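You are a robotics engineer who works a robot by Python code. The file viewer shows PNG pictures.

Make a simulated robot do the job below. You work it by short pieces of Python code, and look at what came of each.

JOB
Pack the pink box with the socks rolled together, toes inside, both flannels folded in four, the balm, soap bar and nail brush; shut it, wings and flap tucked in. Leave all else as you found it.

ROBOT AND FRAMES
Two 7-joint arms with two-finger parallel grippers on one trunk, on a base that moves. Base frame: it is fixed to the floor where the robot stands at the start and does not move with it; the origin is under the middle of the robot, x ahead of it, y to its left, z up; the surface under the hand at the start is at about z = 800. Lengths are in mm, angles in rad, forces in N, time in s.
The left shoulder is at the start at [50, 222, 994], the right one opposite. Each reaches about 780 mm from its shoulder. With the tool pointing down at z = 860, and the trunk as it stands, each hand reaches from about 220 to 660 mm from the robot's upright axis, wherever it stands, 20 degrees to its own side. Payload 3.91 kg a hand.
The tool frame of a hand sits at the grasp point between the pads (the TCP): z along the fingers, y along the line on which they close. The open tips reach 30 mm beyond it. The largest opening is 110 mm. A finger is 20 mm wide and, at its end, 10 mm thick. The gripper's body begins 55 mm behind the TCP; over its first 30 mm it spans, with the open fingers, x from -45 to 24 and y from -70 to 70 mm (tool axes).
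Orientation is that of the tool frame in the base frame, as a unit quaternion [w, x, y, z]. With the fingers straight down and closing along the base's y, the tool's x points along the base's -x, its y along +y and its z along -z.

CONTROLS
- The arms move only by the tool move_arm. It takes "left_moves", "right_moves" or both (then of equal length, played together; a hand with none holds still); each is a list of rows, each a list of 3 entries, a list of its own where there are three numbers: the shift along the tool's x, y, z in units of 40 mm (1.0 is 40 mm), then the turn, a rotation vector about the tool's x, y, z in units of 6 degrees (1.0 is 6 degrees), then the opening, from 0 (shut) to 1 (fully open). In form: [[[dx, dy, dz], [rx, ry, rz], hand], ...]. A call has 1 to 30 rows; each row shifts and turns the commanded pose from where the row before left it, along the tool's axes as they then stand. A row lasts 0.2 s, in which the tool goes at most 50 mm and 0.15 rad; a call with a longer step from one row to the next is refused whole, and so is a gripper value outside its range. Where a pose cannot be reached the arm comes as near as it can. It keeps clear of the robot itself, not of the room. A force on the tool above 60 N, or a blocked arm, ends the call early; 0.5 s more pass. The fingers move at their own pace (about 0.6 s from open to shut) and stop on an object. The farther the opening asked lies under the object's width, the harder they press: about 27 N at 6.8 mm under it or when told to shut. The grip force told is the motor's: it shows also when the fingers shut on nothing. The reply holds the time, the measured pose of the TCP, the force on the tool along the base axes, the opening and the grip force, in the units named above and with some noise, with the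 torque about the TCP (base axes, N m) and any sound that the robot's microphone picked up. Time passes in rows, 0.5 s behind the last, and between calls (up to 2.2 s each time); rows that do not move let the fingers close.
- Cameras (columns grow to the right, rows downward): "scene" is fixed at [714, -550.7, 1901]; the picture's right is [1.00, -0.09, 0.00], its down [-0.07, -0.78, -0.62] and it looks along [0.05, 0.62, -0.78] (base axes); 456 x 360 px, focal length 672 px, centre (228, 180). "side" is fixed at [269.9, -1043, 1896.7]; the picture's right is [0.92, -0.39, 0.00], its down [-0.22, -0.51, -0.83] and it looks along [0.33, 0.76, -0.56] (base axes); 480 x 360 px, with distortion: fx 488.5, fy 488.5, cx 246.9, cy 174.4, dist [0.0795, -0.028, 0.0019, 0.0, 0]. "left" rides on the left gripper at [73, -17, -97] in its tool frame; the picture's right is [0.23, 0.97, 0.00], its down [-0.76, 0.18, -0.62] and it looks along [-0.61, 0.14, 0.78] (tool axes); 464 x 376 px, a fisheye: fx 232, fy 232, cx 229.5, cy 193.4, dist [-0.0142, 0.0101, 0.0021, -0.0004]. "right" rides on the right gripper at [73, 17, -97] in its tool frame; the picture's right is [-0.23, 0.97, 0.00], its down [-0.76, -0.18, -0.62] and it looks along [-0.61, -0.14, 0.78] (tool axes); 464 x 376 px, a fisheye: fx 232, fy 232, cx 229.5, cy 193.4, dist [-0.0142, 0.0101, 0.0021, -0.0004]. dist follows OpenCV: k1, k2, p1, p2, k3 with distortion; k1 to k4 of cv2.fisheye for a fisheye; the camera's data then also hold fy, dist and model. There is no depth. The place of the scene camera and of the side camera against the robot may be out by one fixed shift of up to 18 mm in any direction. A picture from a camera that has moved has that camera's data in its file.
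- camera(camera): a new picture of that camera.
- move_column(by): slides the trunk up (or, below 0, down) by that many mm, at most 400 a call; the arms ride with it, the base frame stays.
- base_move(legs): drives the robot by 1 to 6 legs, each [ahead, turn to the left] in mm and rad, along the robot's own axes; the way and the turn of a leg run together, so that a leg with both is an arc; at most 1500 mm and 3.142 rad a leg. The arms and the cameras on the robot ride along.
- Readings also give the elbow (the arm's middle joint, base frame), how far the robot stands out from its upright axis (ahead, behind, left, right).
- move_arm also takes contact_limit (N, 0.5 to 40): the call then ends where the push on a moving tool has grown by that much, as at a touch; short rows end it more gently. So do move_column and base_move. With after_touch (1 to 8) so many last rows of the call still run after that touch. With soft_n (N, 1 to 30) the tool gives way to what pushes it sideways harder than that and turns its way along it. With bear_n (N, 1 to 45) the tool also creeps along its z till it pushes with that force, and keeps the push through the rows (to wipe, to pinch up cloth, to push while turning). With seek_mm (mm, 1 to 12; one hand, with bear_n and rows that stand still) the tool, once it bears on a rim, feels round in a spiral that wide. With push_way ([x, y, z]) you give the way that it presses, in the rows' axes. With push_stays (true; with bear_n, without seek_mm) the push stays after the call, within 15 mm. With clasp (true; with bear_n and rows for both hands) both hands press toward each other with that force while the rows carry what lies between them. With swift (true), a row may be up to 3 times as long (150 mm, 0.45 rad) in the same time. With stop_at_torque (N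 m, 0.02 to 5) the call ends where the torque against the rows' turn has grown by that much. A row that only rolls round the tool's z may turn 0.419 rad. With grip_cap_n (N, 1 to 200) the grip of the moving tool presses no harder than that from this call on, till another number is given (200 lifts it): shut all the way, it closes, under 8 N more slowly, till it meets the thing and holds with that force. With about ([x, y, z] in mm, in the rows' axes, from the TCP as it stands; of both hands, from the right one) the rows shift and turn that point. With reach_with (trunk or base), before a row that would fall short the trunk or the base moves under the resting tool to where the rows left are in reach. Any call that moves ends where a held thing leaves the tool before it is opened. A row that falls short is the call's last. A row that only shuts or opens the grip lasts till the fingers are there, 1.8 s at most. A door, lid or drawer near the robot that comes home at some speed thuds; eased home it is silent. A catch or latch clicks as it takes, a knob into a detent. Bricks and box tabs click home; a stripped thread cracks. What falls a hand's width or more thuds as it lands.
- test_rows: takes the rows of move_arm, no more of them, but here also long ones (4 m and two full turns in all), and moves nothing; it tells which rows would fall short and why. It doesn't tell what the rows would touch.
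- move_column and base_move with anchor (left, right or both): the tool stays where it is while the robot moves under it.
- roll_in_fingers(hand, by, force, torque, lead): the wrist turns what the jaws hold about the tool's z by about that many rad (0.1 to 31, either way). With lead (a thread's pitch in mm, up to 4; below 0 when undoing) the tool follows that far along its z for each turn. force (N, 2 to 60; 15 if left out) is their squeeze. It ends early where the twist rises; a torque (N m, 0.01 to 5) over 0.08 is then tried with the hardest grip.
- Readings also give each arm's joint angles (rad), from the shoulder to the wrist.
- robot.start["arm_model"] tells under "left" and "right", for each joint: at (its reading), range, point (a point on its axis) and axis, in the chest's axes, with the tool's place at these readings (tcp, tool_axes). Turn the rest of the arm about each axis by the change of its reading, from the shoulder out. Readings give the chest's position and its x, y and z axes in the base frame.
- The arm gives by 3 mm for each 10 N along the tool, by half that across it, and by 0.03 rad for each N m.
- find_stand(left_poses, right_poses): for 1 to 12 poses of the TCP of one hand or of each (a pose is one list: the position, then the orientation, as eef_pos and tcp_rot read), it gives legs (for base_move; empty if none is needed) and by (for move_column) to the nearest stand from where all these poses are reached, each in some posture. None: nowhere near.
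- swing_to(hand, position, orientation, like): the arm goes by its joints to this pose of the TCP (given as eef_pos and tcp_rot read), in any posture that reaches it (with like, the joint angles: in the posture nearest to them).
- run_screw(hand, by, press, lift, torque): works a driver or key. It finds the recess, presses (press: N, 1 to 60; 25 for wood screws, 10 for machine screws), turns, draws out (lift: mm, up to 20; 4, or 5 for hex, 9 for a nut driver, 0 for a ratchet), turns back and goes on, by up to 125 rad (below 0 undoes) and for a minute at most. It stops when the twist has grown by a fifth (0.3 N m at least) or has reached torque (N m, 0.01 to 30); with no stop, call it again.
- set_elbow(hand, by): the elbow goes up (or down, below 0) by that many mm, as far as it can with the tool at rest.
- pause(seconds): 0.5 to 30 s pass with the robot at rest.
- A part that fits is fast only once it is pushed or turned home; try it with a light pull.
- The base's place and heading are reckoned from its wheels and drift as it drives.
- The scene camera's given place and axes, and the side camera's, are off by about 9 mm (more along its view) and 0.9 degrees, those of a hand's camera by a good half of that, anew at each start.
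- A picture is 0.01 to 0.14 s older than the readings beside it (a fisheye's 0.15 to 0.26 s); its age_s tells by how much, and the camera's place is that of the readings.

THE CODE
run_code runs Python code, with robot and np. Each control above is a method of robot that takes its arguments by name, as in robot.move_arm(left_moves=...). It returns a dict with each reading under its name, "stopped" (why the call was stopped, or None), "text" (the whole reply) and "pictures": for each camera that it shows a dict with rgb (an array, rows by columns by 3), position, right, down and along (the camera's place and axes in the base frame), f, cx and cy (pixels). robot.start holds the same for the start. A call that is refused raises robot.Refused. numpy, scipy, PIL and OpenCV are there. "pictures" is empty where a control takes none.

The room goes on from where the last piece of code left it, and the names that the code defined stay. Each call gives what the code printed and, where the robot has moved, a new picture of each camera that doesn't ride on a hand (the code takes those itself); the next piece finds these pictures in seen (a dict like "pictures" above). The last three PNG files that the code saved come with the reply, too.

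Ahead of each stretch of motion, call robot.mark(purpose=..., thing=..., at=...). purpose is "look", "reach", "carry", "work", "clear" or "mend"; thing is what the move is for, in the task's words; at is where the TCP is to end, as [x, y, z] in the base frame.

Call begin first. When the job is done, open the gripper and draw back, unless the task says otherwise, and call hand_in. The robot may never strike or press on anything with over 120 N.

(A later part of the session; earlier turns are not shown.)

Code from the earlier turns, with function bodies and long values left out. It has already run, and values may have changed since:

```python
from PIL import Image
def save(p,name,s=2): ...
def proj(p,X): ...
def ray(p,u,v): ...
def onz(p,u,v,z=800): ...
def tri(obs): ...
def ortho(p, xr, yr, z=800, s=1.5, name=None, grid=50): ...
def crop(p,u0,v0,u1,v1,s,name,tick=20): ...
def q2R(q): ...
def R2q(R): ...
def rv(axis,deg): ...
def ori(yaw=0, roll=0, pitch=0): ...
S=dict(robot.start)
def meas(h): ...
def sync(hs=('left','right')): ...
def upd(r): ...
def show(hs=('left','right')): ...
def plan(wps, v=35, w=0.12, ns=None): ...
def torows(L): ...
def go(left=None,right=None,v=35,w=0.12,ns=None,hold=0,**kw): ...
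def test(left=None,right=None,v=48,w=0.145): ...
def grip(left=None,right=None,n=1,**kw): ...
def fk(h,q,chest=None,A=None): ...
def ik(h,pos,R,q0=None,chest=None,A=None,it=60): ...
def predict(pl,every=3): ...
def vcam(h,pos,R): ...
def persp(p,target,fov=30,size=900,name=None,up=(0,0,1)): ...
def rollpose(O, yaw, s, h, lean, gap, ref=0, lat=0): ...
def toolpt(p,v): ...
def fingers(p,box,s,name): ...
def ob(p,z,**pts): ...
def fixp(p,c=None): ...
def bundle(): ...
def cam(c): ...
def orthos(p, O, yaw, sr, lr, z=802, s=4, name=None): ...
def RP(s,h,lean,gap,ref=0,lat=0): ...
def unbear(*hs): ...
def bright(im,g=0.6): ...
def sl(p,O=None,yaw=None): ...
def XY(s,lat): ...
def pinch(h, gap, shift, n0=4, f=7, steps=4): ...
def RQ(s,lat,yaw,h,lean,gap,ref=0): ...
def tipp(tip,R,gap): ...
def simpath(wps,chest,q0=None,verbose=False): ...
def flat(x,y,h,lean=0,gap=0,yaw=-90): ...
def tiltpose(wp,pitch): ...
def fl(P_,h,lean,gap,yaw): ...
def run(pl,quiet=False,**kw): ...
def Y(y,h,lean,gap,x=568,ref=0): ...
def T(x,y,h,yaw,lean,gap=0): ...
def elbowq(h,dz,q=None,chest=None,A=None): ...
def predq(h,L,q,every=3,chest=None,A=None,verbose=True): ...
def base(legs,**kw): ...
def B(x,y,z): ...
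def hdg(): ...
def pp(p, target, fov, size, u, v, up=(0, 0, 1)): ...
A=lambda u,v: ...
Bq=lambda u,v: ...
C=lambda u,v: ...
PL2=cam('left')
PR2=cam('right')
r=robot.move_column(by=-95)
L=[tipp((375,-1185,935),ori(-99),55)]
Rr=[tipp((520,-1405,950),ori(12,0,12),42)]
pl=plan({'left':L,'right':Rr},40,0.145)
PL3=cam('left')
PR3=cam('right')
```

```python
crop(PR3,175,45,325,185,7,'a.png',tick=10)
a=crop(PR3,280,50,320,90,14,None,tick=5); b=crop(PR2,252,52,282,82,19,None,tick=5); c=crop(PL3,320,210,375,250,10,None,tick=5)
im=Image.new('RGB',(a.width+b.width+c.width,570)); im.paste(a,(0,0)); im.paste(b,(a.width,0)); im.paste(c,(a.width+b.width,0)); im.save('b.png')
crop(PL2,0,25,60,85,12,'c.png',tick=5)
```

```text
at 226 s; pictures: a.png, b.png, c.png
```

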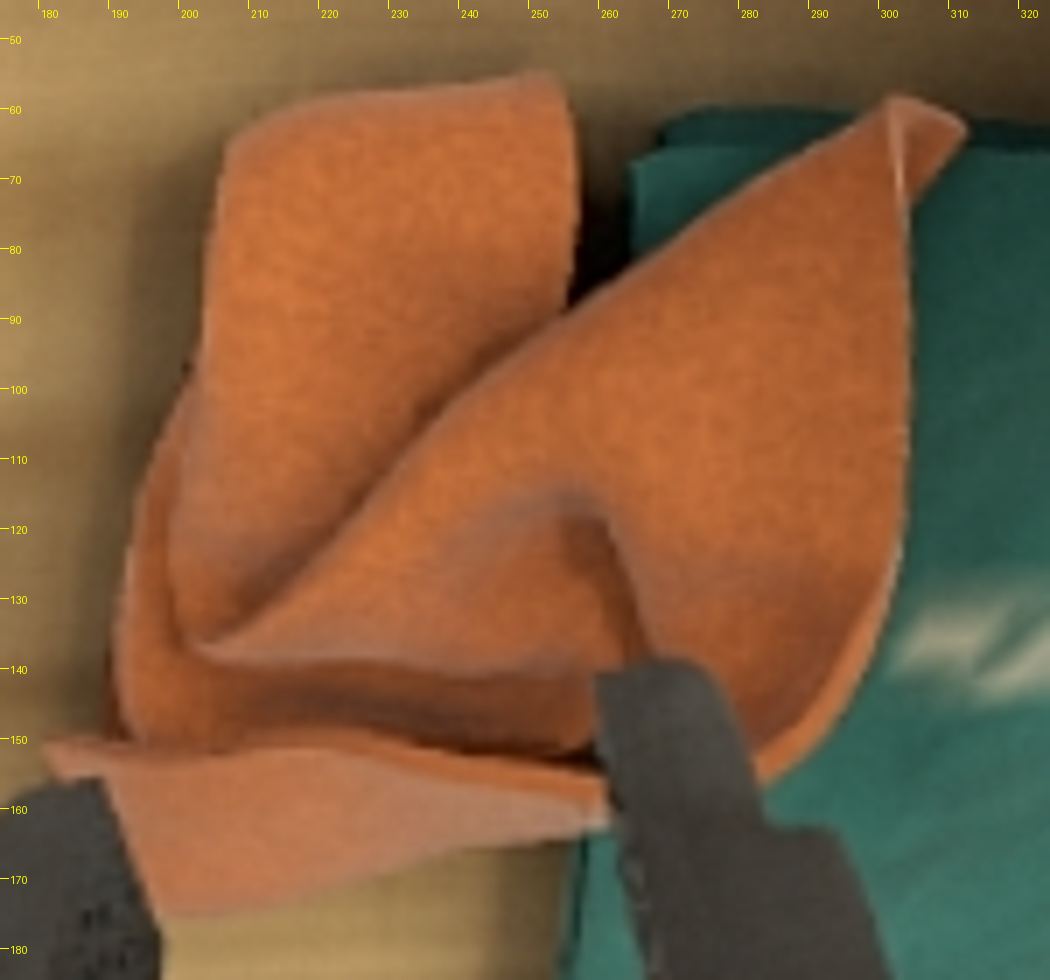

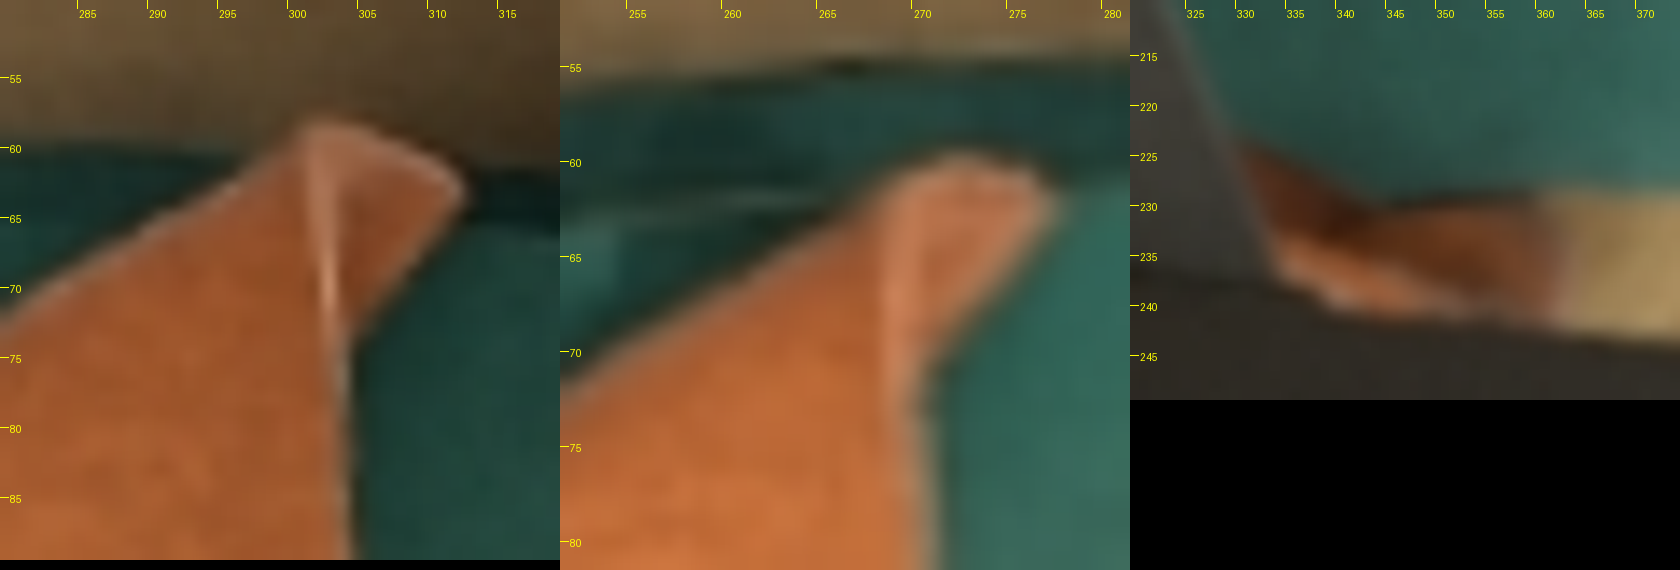

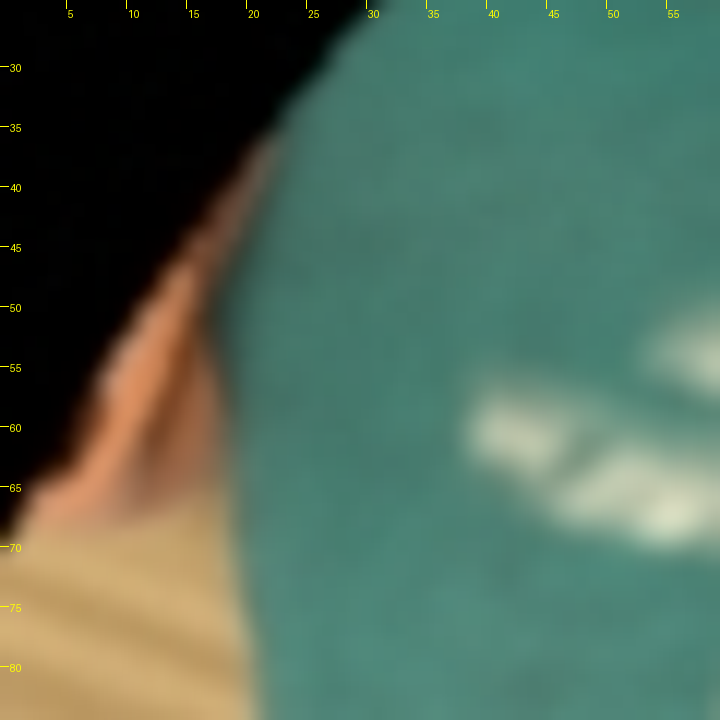

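```python
print(PR3['position'],PR2['position'])
for n,a,b in [('A',(312.3,63),(277.3,62)),('A2',(302,58.5),(271,60)),('B',(181,151),(189.5,117.5)),('pleat',(202,137.5),(204.5,109.7)),('dimple',(257,117),(240,98)),('shirt',(265,67),(245,65)),('loopL',(208,64),(207,63)),('loopR',(253,56),(236,55.5)),('edge',(222,150),(217,117.7)),('far',(199,175),(197,132)),('leaf',(1000/3,577/3),(911/3,418/3))]:
    print(n,tri([(PR3,*a),(PR2,*b)]))
# top edge: outline curves matched along epipolar lines
e3=np.array([(301.5,59),(302.5,66),(303.5,75),(304.5,90),(304.5,105),(303.5,120),(301,132),(296,143),(290,151),(283,156)])
e2=np.array([(269,61.5),(269.3,68),(270,75),(271,85),(271.3,95),(270.5,103),(268.7,110),(265,117),(260,122),(254,124.7),(247,125)])
t=np.linspace(0,len(e2)-1,400); E2=np.c_[np.interp(t,range(len(e2)),e2[:,0]),np.interp(t,range(len(e2)),e2[:,1])]
for a in e3:
    best=min(((tri([(PR3,*a),(PR2,*b)]),b) for b in E2[::3]),key=lambda r:r[0][1][0]+(0 if 800<r[0][0][2]<920 else 99))
    print(a,best)
```

```text
[  422.64 -1404.41  1055.74] [  299.09 -1409.41  1119.9 ]
A (array([  489.19, -1316.44,   839.1 ]), [0.6, 0.6])
A2 (array([  486.09, -1326.45,   837.6 ]), [0.1, 0.1])
B (array([  618.7 , -1463.55,   813.12]), [0.6, 0.6])
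pleat (array([  588.37, -1431.55,   827.51]), [0.1, 0.1])
dimple (array([  547.66, -1371.43,   850.82]), [1.2, 1.2])
shirt (array([  500.74, -1361.37,   827.22]), [0.6, 0.6])
loopL (array([  501.13, -1417.97,   811.64]), [0.5, 0.5])
loopR (array([  494.34, -1371.75,   808.08]), [1.1, 1.1])
edge (array([  600.8 , -1409.75,   838.59]), [1.6, 1.6])
far (array([  706.6 , -1456.05,   775.79]), [4.8, 4.8])
leaf (array([  713.52, -1219.88,   820.87]), [0.4, 0.4])
[301.5  59. ] ((array([  481.05, -1333.8 ,   856.6 ]), [0.0, 0.0]), array([269.14,  64.43]))
[302.5  66. ] ((array([  485.54, -1334.56,   863.75]), [0.0, 0.0]), array([269.49,  69.95]))
[303.5  75. ] ((array([  492.28, -1334.37,   869.05]), [0.0, 0.0]), array([270.11,  76.05]))
[304.5  90. ] ((array([  505.03, -1332.95,   873.56]), [0.1, 0.1]), array([271.  ,  85.08]))
[304.5 105. ] ((array([  519.42, -1331.34,   875.28]), [0.1, 0.1]), array([271.25,  93.35]))
[303.5 120. ] ((array([  527.6 , -1334.87,   888.45]), [0.0, 0.0]), array([270.3 , 103.79]))
[301. 132.] ((array([  521.31, -1346.62,   915.59]), [0.4, 0.4]), array([266.14, 114.84]))
[296. 143.] ((array([  546.62, -1341.68,   896.64]), [0.8, 0.8]), array([265.03, 116.95]))
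[290. 151.] ((array([  633.33, -1311.08,   805.26]), [0.2, 0.2]), array([267.53, 112.21]))
[283. 156.] ((array([  581.41, -1343.7 ,   875.15]), [0.0, 0.0]), array([259.73, 122.12]))
at 226 s; pictures: none, as the robot has not moved
```

```python
robot.mark(purpose='reach',thing='orange flannel, corner',at=[487,-1334,874])
Rr=[tipp((476,-1336,902),ori(0,0,32),36)]
pl=plan({'right':Rr},30,0.12); predict(pl,3)
run(pl)
PR4=cam('right'); save(PR4,'r.png',3); PL4=cam('left')
```

```text
right 0 q [ 1.7   0.59 -1.71  1.25 -1.57  1.37 -2.52] e 0.000 elb [  264. -1611.  1171.] wr [  475. -1415.  1165.]
right 3 q [ 1.68  0.59 -1.82  1.64 -1.95  1.21 -1.87] e 0.000 elb [  264. -1613.  1164.] wr [  387. -1357.  1110.]
right 4 q [ 1.66  0.55 -1.86  1.72 -2.1   1.23 -1.66] e 0.000 elb [  269. -1601.  1158.] wr [  359. -1336.  1089.]
right p [  460.3 -1335.7   926.1] err [ 0.2   0.3  -1.34] 0.2deg F [-0.9, -1.1, 0.2] gap 35.2 gF 0.0 
   q [ 1.67  0.55 -1.87  1.71 -2.1   1.22 -1.65] elb [269.0, -1601.0, 1159.0]
t 227.6 stopped None out [570.0, 290.0, 340.0, 430.0] chest [-100.0, -1296.5, 1139.9] {"right joints allow a turn about the tool's z of": [5.236, -1.571], 'stops so far': 1}
at 228 s; pictures: scene, side, r.png
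```

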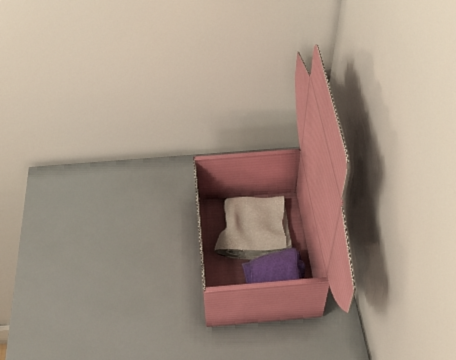

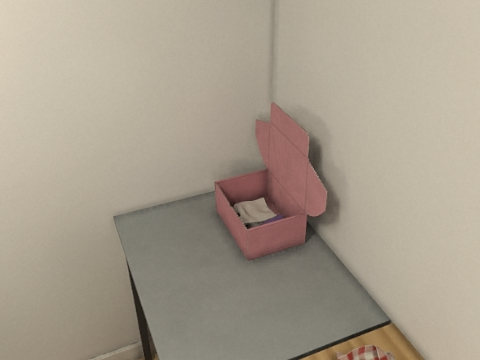

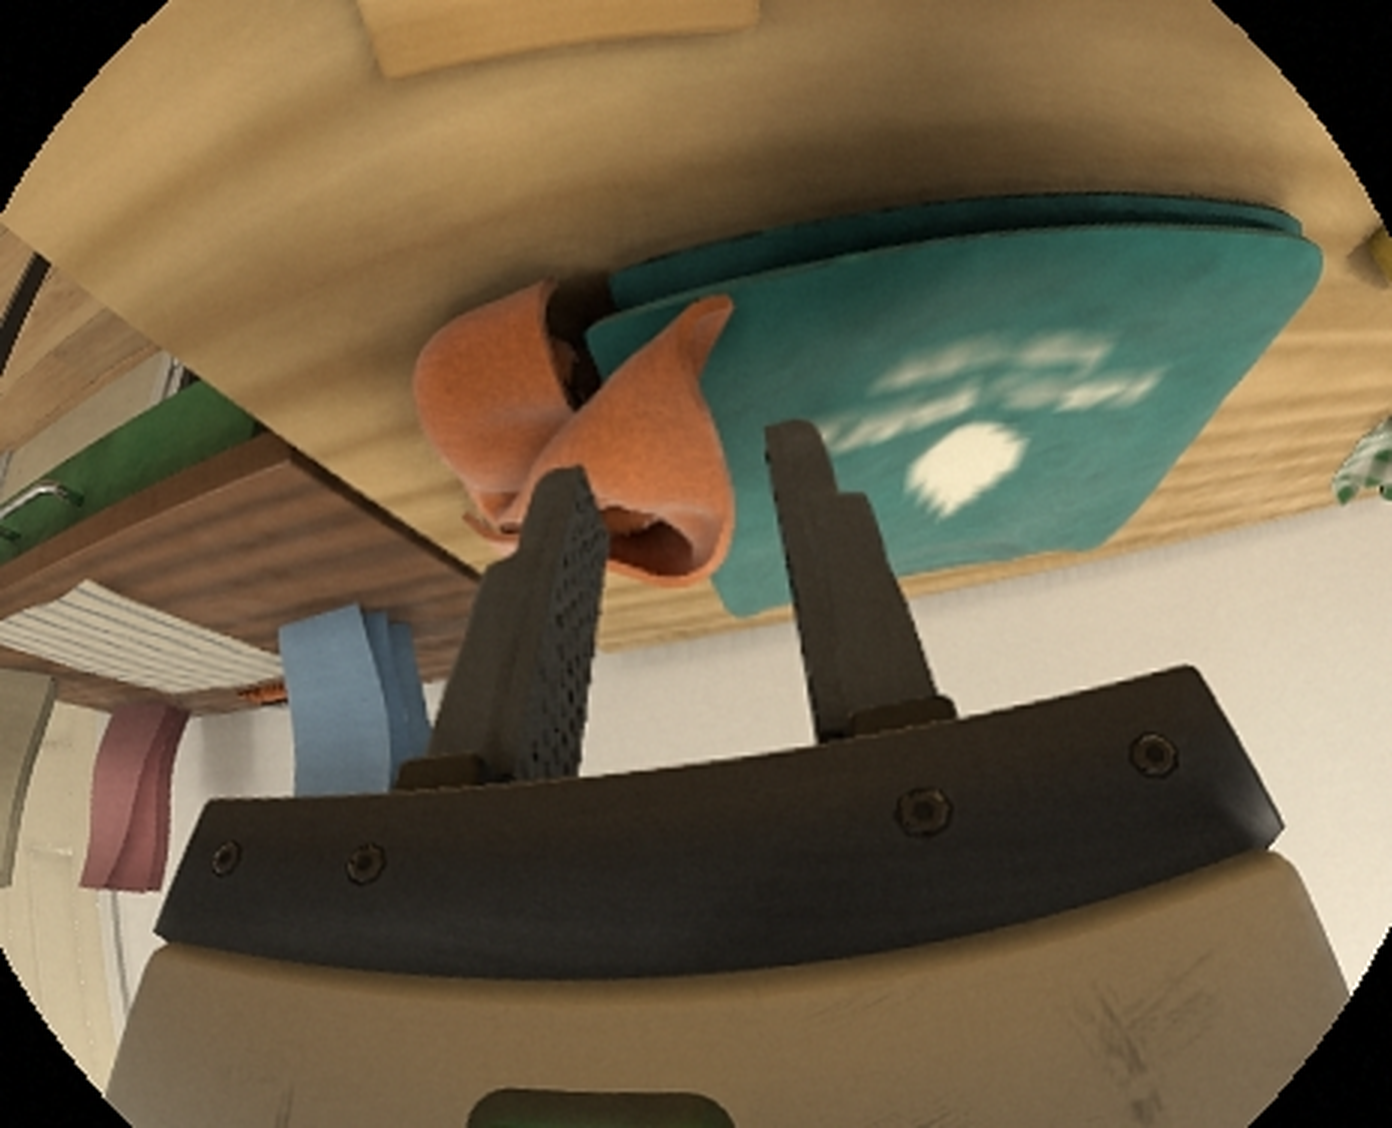

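```python
crop(PR4,170,85,260,200,9,'a.png',tick=5)
print(PR4['position'])
print('A',tri([(PR3,312.3,63),(PR2,277.3,62),(PR4,243.5,100)]))
print('A2',tri([(PR3,302,58.5),(PR2,271,60),(PR4,234,99.5)]))
print('shirt',tri([(PR3,265,67),(PR2,245,65),(PR4,196,110)]))
e4=np.array([(233,101),(232,108),(231.5,116),(233,125),(236.5,134),(241,146),(244,158),(244.5,170),(242,183),(236,192),(226,195)])
t=np.linspace(0,len(e4)-1,300); E4=np.c_[np.interp(t,range(len(e4)),e4[:,0]),np.interp(t,range(len(e4)),e4[:,1])]
for a in e3:
    best=min(((tri([(PR3,*a),(PR4,*b)]),b) for b in E4),key=lambda r:r[0][1][0]+(0 if 800<r[0][0][2]<920 else 99))
    print(a,best,proj(PR2,best[0][0][None])[0])
```

```text
[  350.01 -1315.71   968.87]
A (array([  488.28, -1317.11,   841.91]), [0.3, 1.3, 1.0])
A2 (array([  486.24, -1325.85,   839.52]), [1.4, 1.4, 2.8])
shirt (array([  500.99, -1360.85,   828.25]), [0.5, 1.5, 1.9])
[301.5  59. ] ((array([  486.6 , -1326.48,   841.6 ]), [2.1, 2.1]), array([233., 101.])) [271.5   61.75]
[302.5  66. ] ((array([  493.36, -1325.87,   839.85]), [0.0, 0.0]), array([232.63, 103.58])) [271.21  64.81]
[303.5  75. ] ((array([  497.77, -1328.89,   854.22]), [0.0, 0.0]), array([232.31, 120.88])) [271.15  72.84]
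[304.5  90. ] ((array([  510.65, -1328.11,   861.09]), [0.0, 0.0]), array([237.31, 136.17])) [271.91  82.55]
[304.5 105. ] ((array([  524.72, -1327.25,   865.47]), [0.0, 0.0]), array([241.65, 148.61])) [272.18  91.62]
[303.5 120. ] ((array([  538.01, -1327.94,   871.89]), [0.0, 0.0]), array([244.16, 161.85])) [271.74 100.96]
[301. 132.] ((array([  548.38, -1330.39,   877.6 ]), [0.0, 0.0]), array([244.02, 172.48])) [270.24 108.49]
[296. 143.] ((array([  561.01, -1333.76,   878.95]), [0.0, 0.0]), array([242.69, 179.43])) [267.45 114.89]
[290. 151.] ((array([  579.77, -1334.72,   869.02]), [0.0, 0.0]), array([243.02, 177.7 ])) [264.54 118.35]
[283. 156.] ((array([  607.73, -1333.56,   845.28]), [0.0, 0.0]), array([244.44, 168.68])) [261.23 119.09]
at 228 s; pictures: a.png
```

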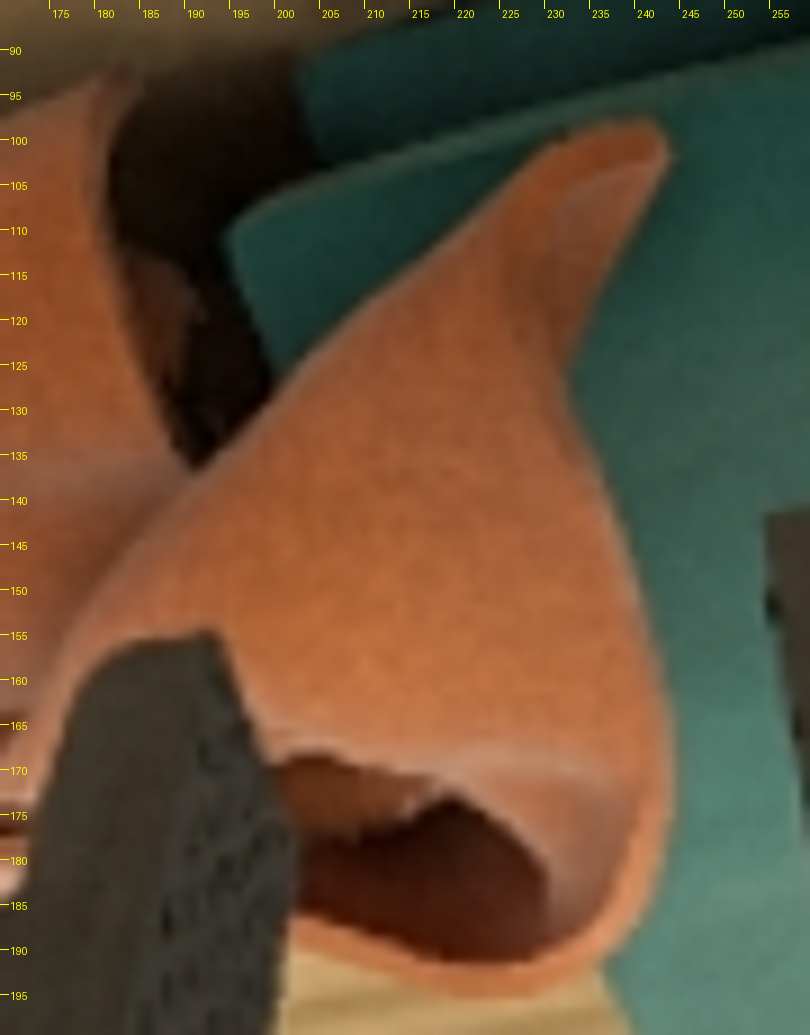

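```python
go(right=[tipp((508,-1331,843),ori(0,0,32),36)],v=22)
robot.mark(purpose='work',thing='orange flannel, pinch the corner',at=[492,-1331,868])
grip(right=0,n=1)
PR5=cam('right'); save(PR5,'r.png',3); save(cam('left'),'l.png',2)
```

```text
right p [  492.2 -1331.1   869.7] err [ 0.1  -0.1   1.26] 0.2deg F [-1.3, 0.1, 4.2] gap 35.2 gF 0.2 
   q [ 1.54  0.47 -1.9   1.5  -2.17  1.09 -1.69] elb [276.0, -1577.0, 1126.0]
t 228.8 stopped None out [610.0, 290.0, 340.0, 410.0] chest [-100.7, -1296.4, 1140.1] {"right joints allow a turn about the tool's z of": [5.236, -1.571], 'stops so far': 1}
right p [  492.3 -1331.5   869.9] err [ 0.2  -0.5   1.46] 0.4deg F [-3.3, -2.4, 7.0] gap 5.4 gF 27.0 
   q [ 1.55  0.47 -1.9   1.5  -2.17  1.1  -1.69] elb [276.0, -1576.0, 1127.0]
t 229.5 stopped None out [600.0, 290.0, 340.0, 410.0] chest [-100.8, -1296.6, 1140.0] {'left_mean force': [-0.88, 0.11, 1.52], 'right_mean force': [-2.41, -1.1, 5.62], "right joints allow a turn about the tool's z of": [5.236, -1.571], 'stops so far': 1}
at 230 s; pictures: scene, side, r.png, l.png
```

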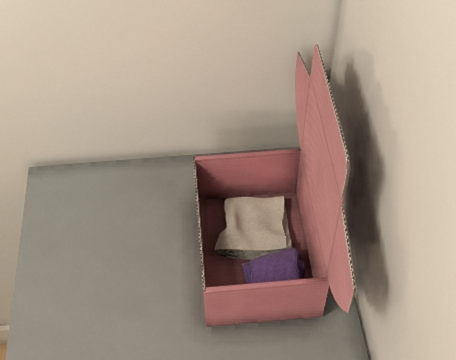

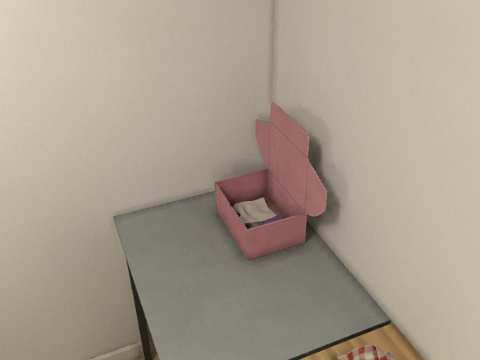

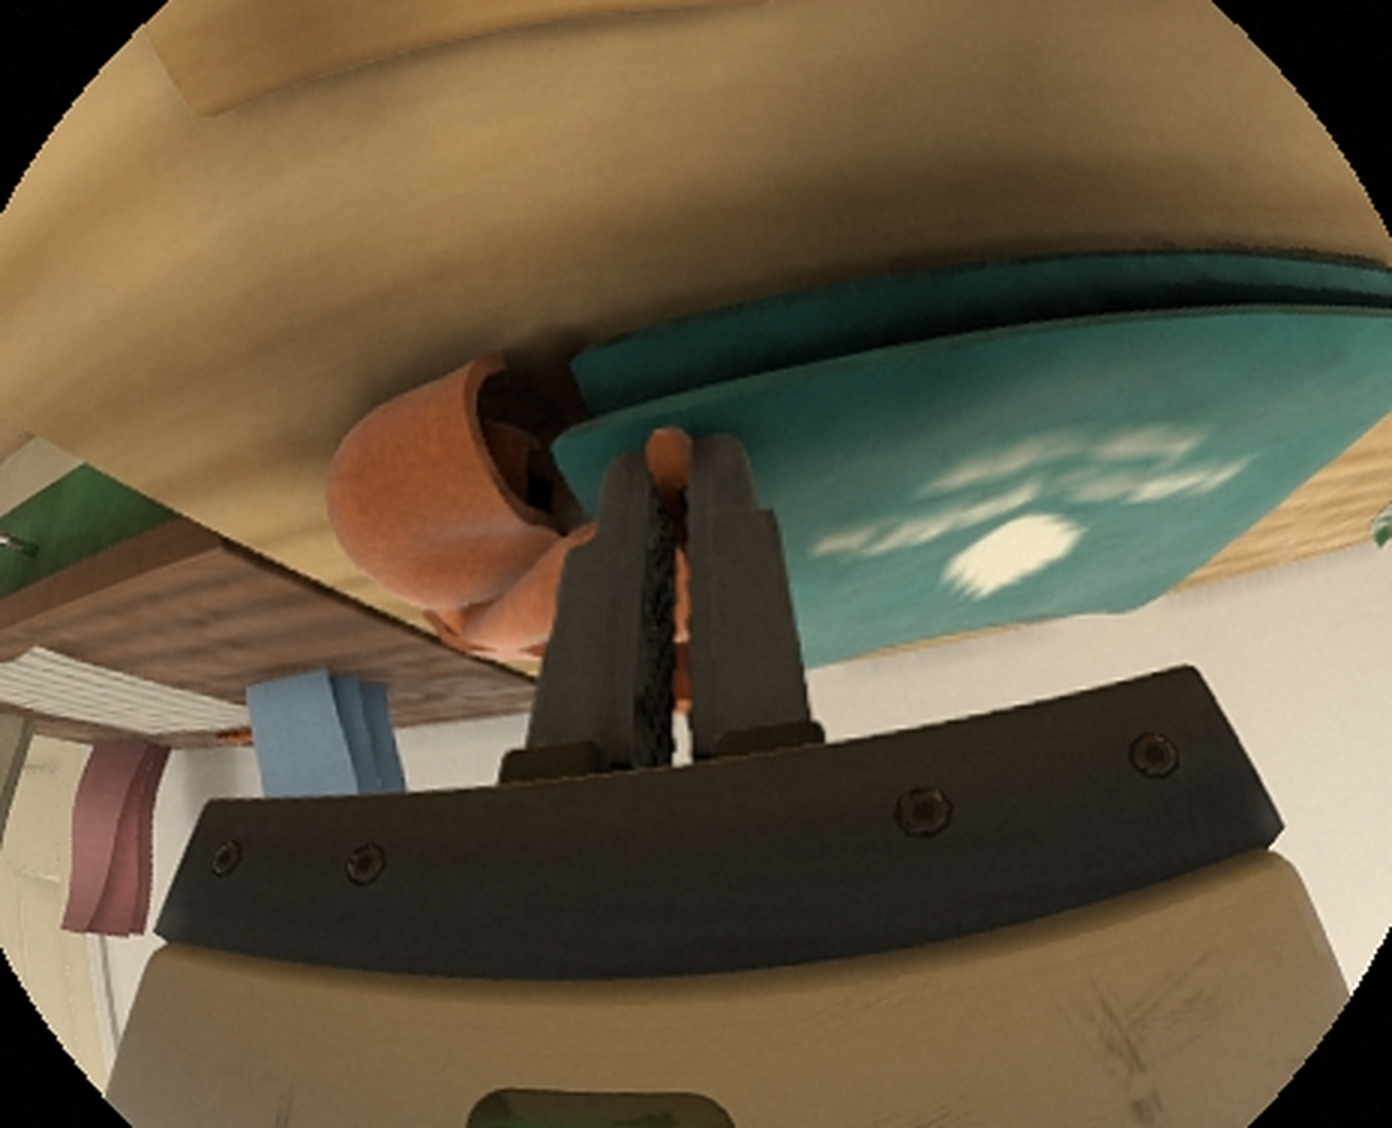

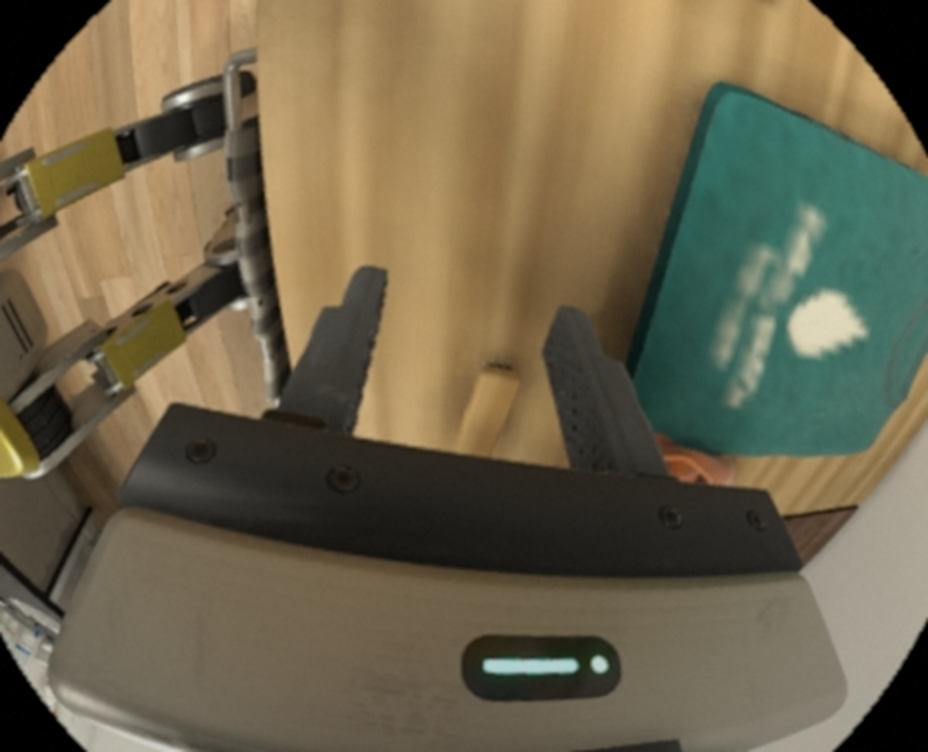

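```python
robot.mark(purpose='carry',thing='orange flannel',at=[450,-1500,1210])
Rr=[tipp((515,-1345,910),ori(0,0,30),0),tipp((530,-1405,1060),ori(3,0,30),0),tipp((520,-1440,1170),ori(6,0,34),0),tipp((470,-1505,1190),ori(10,0,36),0)]
pl=plan({'right':Rr},32,0.12); predict(pl,4)
run(pl)
PR6=cam('right'); save(PR6,'r.png',2)
robot.mark(purpose='reach',thing='nail brush',at=[390,-1338,838])
L=[tipp((385,-1322,880),ori(-99),55)]
pl=plan({'left':L},35,0.12); predict(pl,4)
run(pl)
PL5=cam('left'); save(PL5,'l.png',3)
```

```text
right 0 q [ 1.54  0.47 -1.9   1.5  -2.16  1.09 -1.69] e 0.000 elb [  275. -1577.  1126.] wr [  391. -1331.  1030.]
right 4 q [ 1.75  0.58 -1.8   1.54 -1.9   1.22 -1.95] e 0.000 elb [  263. -1610.  1183.] wr [  411. -1365.  1151.]
right 8 q [ 1.94  0.68 -1.71  1.48 -1.72  1.36 -2.22] e 0.000 elb [  239. -1639.  1225.] wr [  418. -1416.  1265.]
right 12 q [ 2.1   0.79 -1.63  1.48 -1.63  1.48 -2.41] e 0.000 elb [  209. -1669.  1253.] wr [  388. -1469.  1359.]
right 14 q [ 2.16  1.   -1.59  1.66 -1.59  1.52 -2.49] e 0.000 elb [  170. -1720.  1239.] wr [  343. -1528.  1368.]
right p [  452.4 -1507.7  1213.2] err [-0.23  0.36 -1.07] 0.4deg F [0.3, 1.0, 0.4] gap 4.2 gF 26.8 
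   q [ 2.15  1.   -1.57  1.67 -1.6   1.53 -2.48] elb [172.0, -1720.0, 1236.0]
t 232.8 stopped None out [550.0, 290.0, 340.0, 520.0] chest [-99.9, -1296.3, 1138.9] {"right joints allow a turn about the tool's z of": [5.411, -0.524], 'stops so far': 1}
left 0 q [ 1.47  0.25 -1.37  1.38  1.44 -1.73 -0.79] e 0.000 elb [ 191. -966. 1113.] wr [  375. -1185.  1155.]
left 4 q [ 1.42 -0.09 -1.43  1.08  1.37 -1.63 -0.74] e 0.000 elb [  208. -1066.  1098.] wr [  383. -1295.  1111.]
left 5 q [ 1.41 -0.19 -1.45  0.96  1.35 -1.6  -0.76] e 0.000 elb [  206. -1096.  1095.] wr [  385. -1322.  1100.]
left p [  384. -1322.   909.] err [-1.  0. -1.] 0.1deg F [-1.3, 1.0, 1.2] gap 55.2 gF 0.1 
   q [ 1.4  -0.19 -1.45  0.96  1.35 -1.61 -0.76] elb [206.0, -1096.0, 1095.0]
t 234.7 stopped None out [540.0, 290.0, 290.0, 520.0] chest [-100.1, -1296.3, 1140.0] {"left joints allow a turn about the tool's z of": [2.269, -3.84], 'stops so far': 1}
at 235 s; pictures: scene, side, r.png, l.png
```

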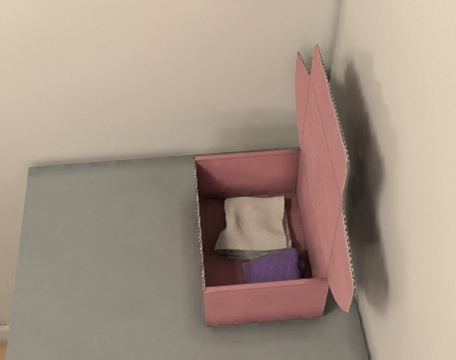

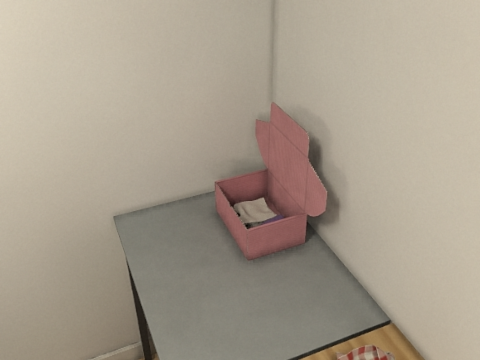

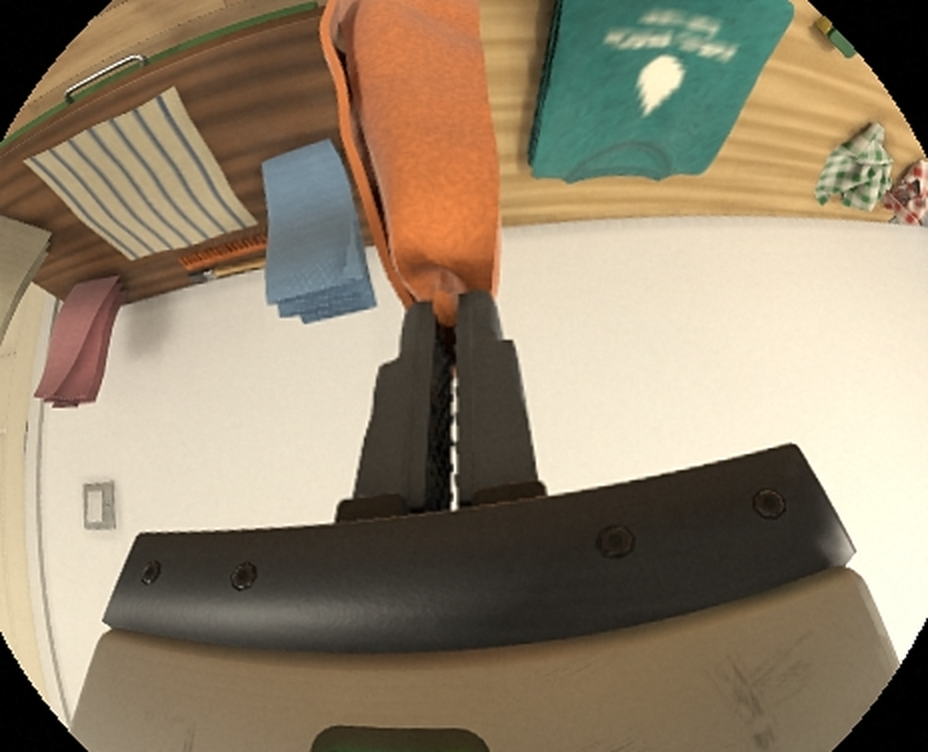

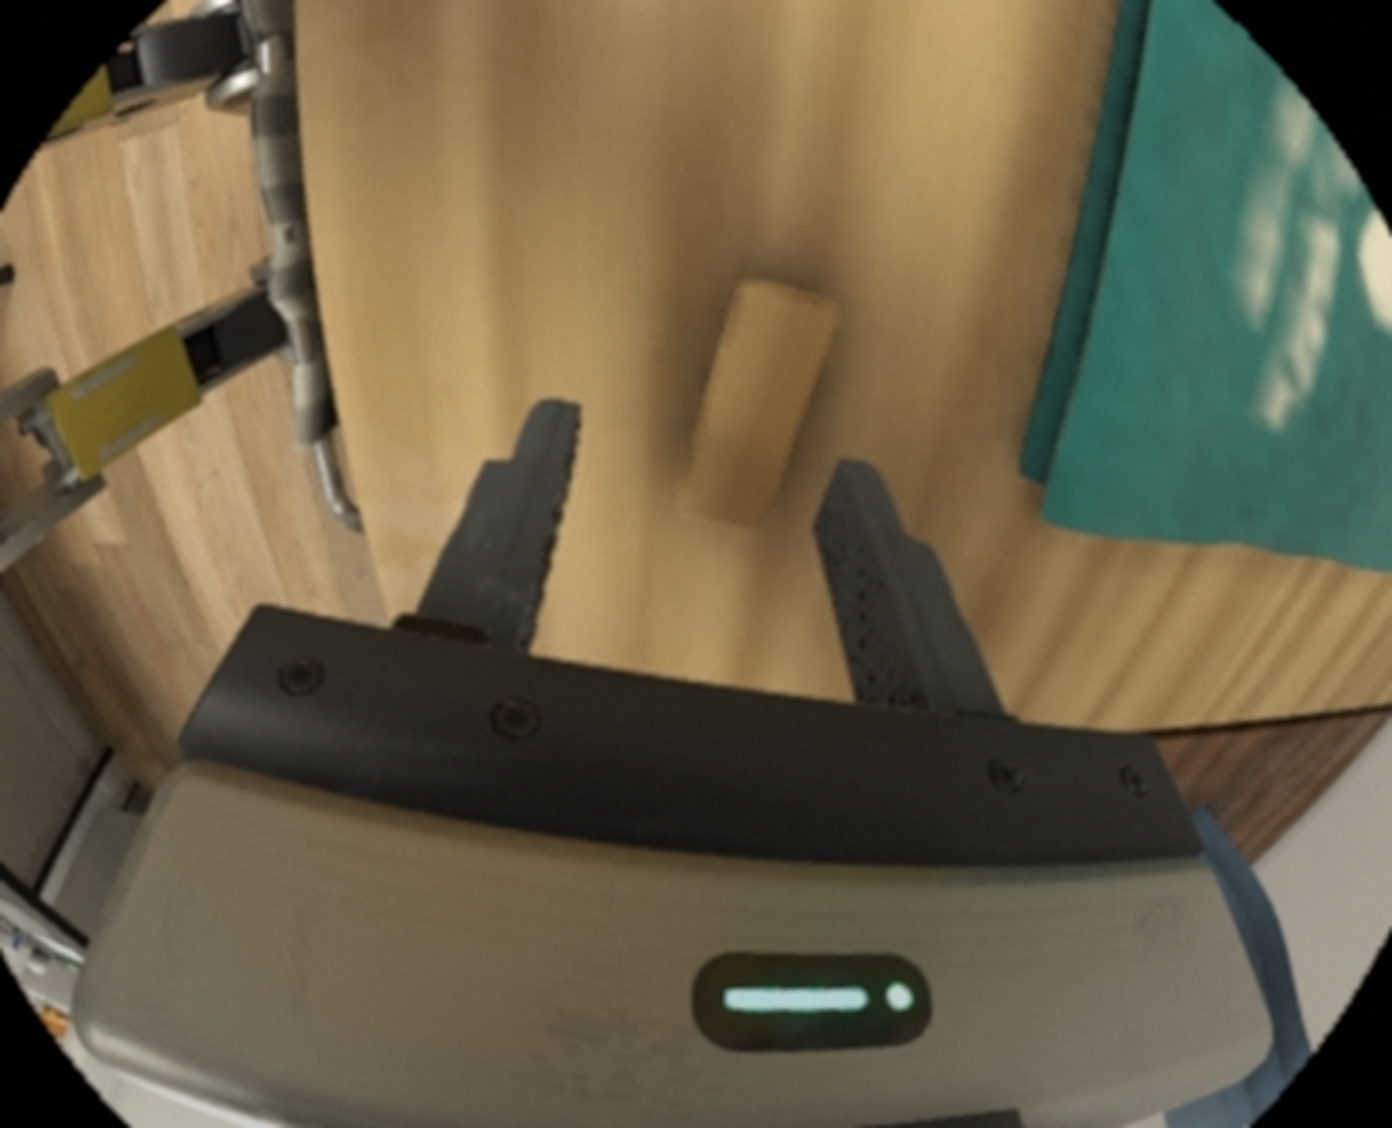

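```python
print('near L',tri([(PL5,742/3,279/3),(PL3,720/3,558/3)]),'near R',tri([(PL5,838/3,299/3),(PL3,776/3,568/3)]))
print('near R',tri([(PL5,838/3,299/3),(PR2,882/3,44/3)]),'far R',tri([(PL5,760/3,527/3),(PR4,386/3,78/3)]))
for z in (824,828):
    c=np.array([onz(PL5,u/3,v/3,z) for u,v in [(742,279),(838,299),(760,527),(682,510)]]); print(c.round(1),c.mean(0).round(1))
    d=(c[0]+c[1]-c[2]-c[3])/2; print(np.linalg.norm(d),np.degrees(np.arctan2(d[1],d[0])),np.linalg.norm(c[0]-c[1]),np.linalg.norm(c[2]-c[3]))
crop(PL3,220,170,270,230,12,'a.png',tick=5)
```

```text
near L (array([  394.38, -1295.08,   818.79]), [0.7, 0.7]) near R (array([  420.34, -1297.14,   821.78]), [1.6, 1.6])
near R (array([  420.03, -1296.75,   821.7 ]), [2.0, 2.0]) far R (array([  409.37, -1378.3 ,   816.67]), [0.8, 0.8])
[[  394.6 -1293.9   824. ]
 [  421.5 -1296.8   824. ]
 [  408.7 -1374.1   824. ]
 [  383.1 -1369.2   824. ]] [  402.  -1333.5   824. ]
77.2947819665432 80.95362241548666 27.039281331817858 26.0371848453971
[[  394.2 -1292.9   828. ]
 [  420.5 -1295.8   828. ]
 [  408.  -1371.4   828. ]
 [  383.  -1366.7   828. ]] [  401.4 -1331.7   828. ]
75.63287039536507 80.95362241548666 26.457910980826565 25.477360525118982
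at 235 s; pictures: a.png
```

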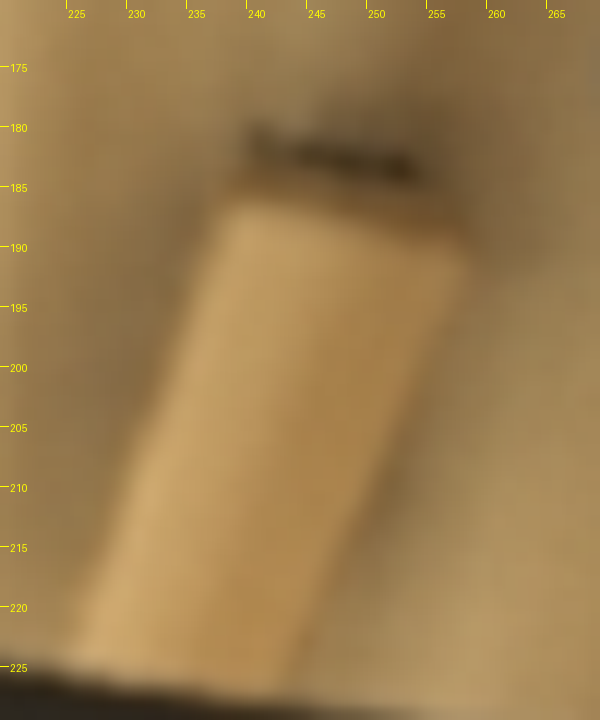

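```python
L=[tipp((400,-1333,842),ori(-99),52),tipp((402.5,-1334,806),ori(-99),50)]
pl=plan({'left':L},22,0.12); predict(pl,2)
r=test(left=L)
if 'every' in r['text']:
    run(pl)
    grip(left=0,n=1)
    save(cam('left'),'l.png',2)
```

```text
left 0 q [ 1.41 -0.19 -1.45  0.96  1.35 -1.6  -0.76] e 0.000 elb [  206. -1096.  1095.] wr [  385. -1322.  1100.]
left 2 q [ 1.36 -0.29 -1.48  0.75  1.32 -1.53 -0.86] e 0.000 elb [  199. -1126.  1083.] wr [  400. -1333.  1065.]
left 4 q [ 1.29 -0.34 -1.51  0.63  1.3  -1.45 -0.92] e 0.000 elb [  192. -1141.  1066.] wr [  402. -1334.  1026.]
2 rows: every row is in reach
left p [  402.8 -1333.5   834.9] err [ 0.3  0.5 -1.1] 0.4deg F [-2.0, 0.1, -0.8] gap 50.8 gF 0.0 
   q [ 1.29 -0.34 -1.5   0.62  1.28 -1.46 -0.93] elb [191.0, -1142.0, 1065.0]
t 239.0 stopped None out [550.0, 290.0, 290.0, 520.0] chest [-100.0, -1296.5, 1140.0] {"left joints allow a turn about the tool's z of": [2.094, -4.014], 'stops so far': 1}
left p [  402.8 -1333.5   834.9] err [ 0.3  0.5 -1.1] 0.2deg F [-2.5, 0.2, -0.7] gap 29.0 gF 27.5 
   q [ 1.29 -0.34 -1.5   0.62  1.28 -1.46 -0.93] elb [191.0, -1142.0, 1065.0]
t 239.7 stopped None out [550.0, 290.0, 290.0, 520.0] chest [-100.0, -1296.4, 1140.0] {'left_mean force': [-2.57, 0.17, -0.66], 'right_mean force': [-0.17, 1.18, 0.09], "left joints allow a turn about the tool's z of": [2.094, -4.014], 'stops so far': 1}
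at 240 s; pictures: scene, side, l.png
```

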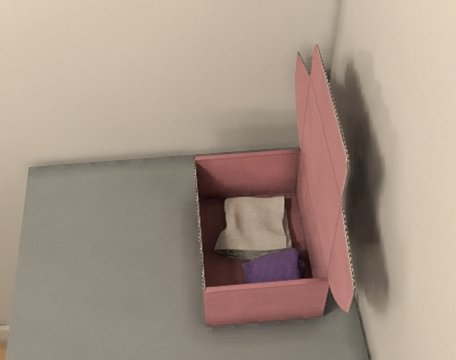

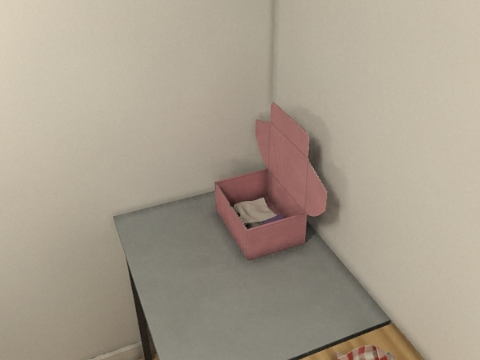

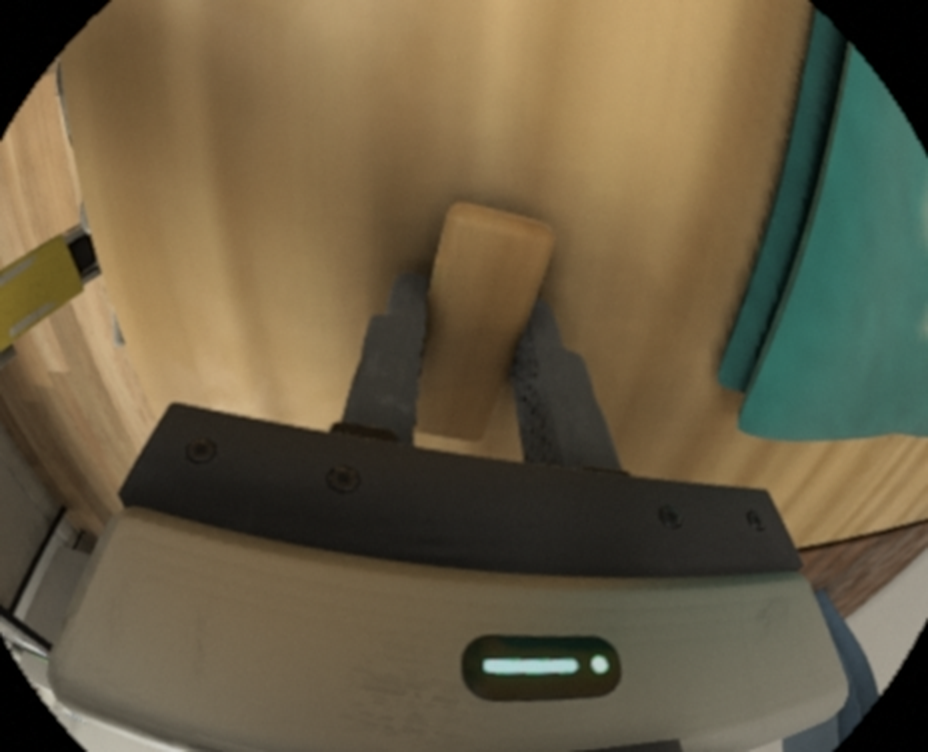

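```python
robot.mark(purpose='carry',thing='nail brush and orange flannel',at=[760,70,1020])
H=hdg()
L=[tipp((398,-1325,860),ori(-98),0),tipp(B(505,85,900),ori(H-90),0)]
pl=plan({'left':L},38,0.12); predict(pl,3)
run(pl)
r=robot.move_column(by=85); upd(r); sync()
def simlegs(legs,s=None):
    x,y,h=S['robot x, y, heading'] if s is None else s
    for a,t in legs:
        if abs(t)<1e-6: x+=a*np.cos(h); y+=a*np.sin(h)
        else: x+=a/t*(np.sin(h+t)-np.sin(h)); y-=a/t*(np.cos(h+t)-np.cos(h))
        h+=t; print(round(x),round(y),round(np.degrees(h),1))
legs=[[-70,np.radians(-101)],[-1215,np.radians(-5.5)]]
simlegs(legs)
```

```text
left 0 q [ 1.29 -0.34 -1.49  0.63  1.28 -1.46 -0.92] e 0.000 elb [  192. -1141.  1065.] wr [  403. -1334.  1026.]
left 3 q [ 1.39 -0.19 -1.43  0.91  1.32 -1.59 -0.75] e 0.001 elb [  205. -1096.  1090.] wr [  395. -1313.  1091.]
left 6 q [ 1.4   0.05 -1.39  1.18  1.35 -1.66 -0.6 ] e 0.000 elb [  203. -1024.  1092.] wr [  389. -1244.  1112.]
left 9 q [ 1.38  0.38 -1.35  1.39  1.37 -1.68 -0.59] e 0.000 elb [ 172. -931. 1092.] wr [  384. -1126.  1120.]
left p [  383.6 -1125.1   928.8] err [-0.08  0.46 -1.2 ] 0.3deg F [-0.1, -0.3, 0.2] gap 29.0 gF 26.8 
   q [ 1.41  0.39 -1.39  1.39  1.41 -1.66 -0.59] elb [172.0, -929.0, 1097.0]
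t 242.8 stopped None out [560.0, 290.0, 380.0, 520.0] chest [-100.0, -1296.7, 1139.1] {"left joints allow a turn about the tool's z of": [2.269, -3.665], 'stops so far': 1}
-146 -1254 -91.4
-59 -42 -96.9
at 245 s; pictures: scene, side
```

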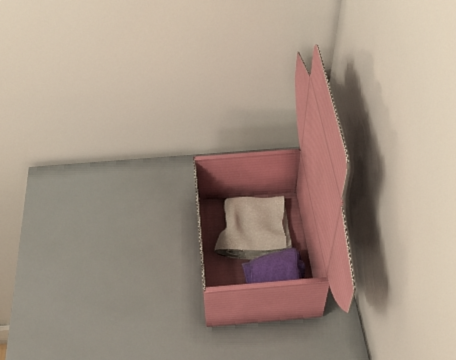

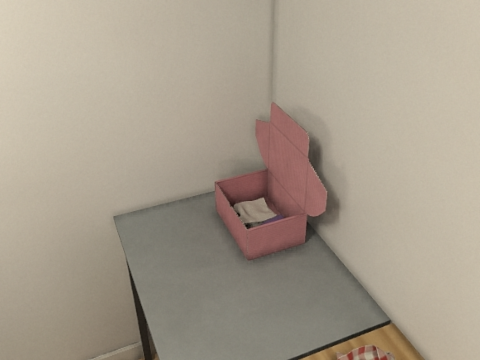

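```python
legs=[[-70,np.radians(-101)],[-1205,np.radians(-6.8)],[0,np.radians(98.2)]]
simlegs(legs)
r=base(legs); show()
PL6=cam('left'); save(PL6,'l.png',2); save(cam('side'),'d.png',2); save(cam('right'),'r.png',2)
```

```text
-146 -1254 -91.4
-46 -54 -98.2
-46 -54 0.0
base [-29.6, -53.5, -0.005] stopped None out [560.0, 290.0, 380.0, 520.0]
left p [ 476.9   31.2 1013.6] err [0. 0. 0.] 0.0deg F [-0.8, 0.4, 0.8] gap 28.8 gF 27.0 
   q [ 1.42  0.39 -1.41  1.39  1.41 -1.65 -0.59] elb [303.0, 261.0, 1184.0]
right p [ 479.7 -357.7 1298.2] err [0. 0. 0.] 0.0deg F [-0.7, 1.0, 1.2] gap 4.0 gF 26.8 
   q [ 2.17  1.   -1.6   1.67 -1.59  1.52 -2.48] elb [166.0, -518.0, 1323.0]
t 259.3 stopped None out [560.0, 290.0, 380.0, 520.0] chest [-28.4, -54.9, 1223.2] {'stops so far': 1}
at 261 s; pictures: scene, side, l.png, d.png, r.png
```

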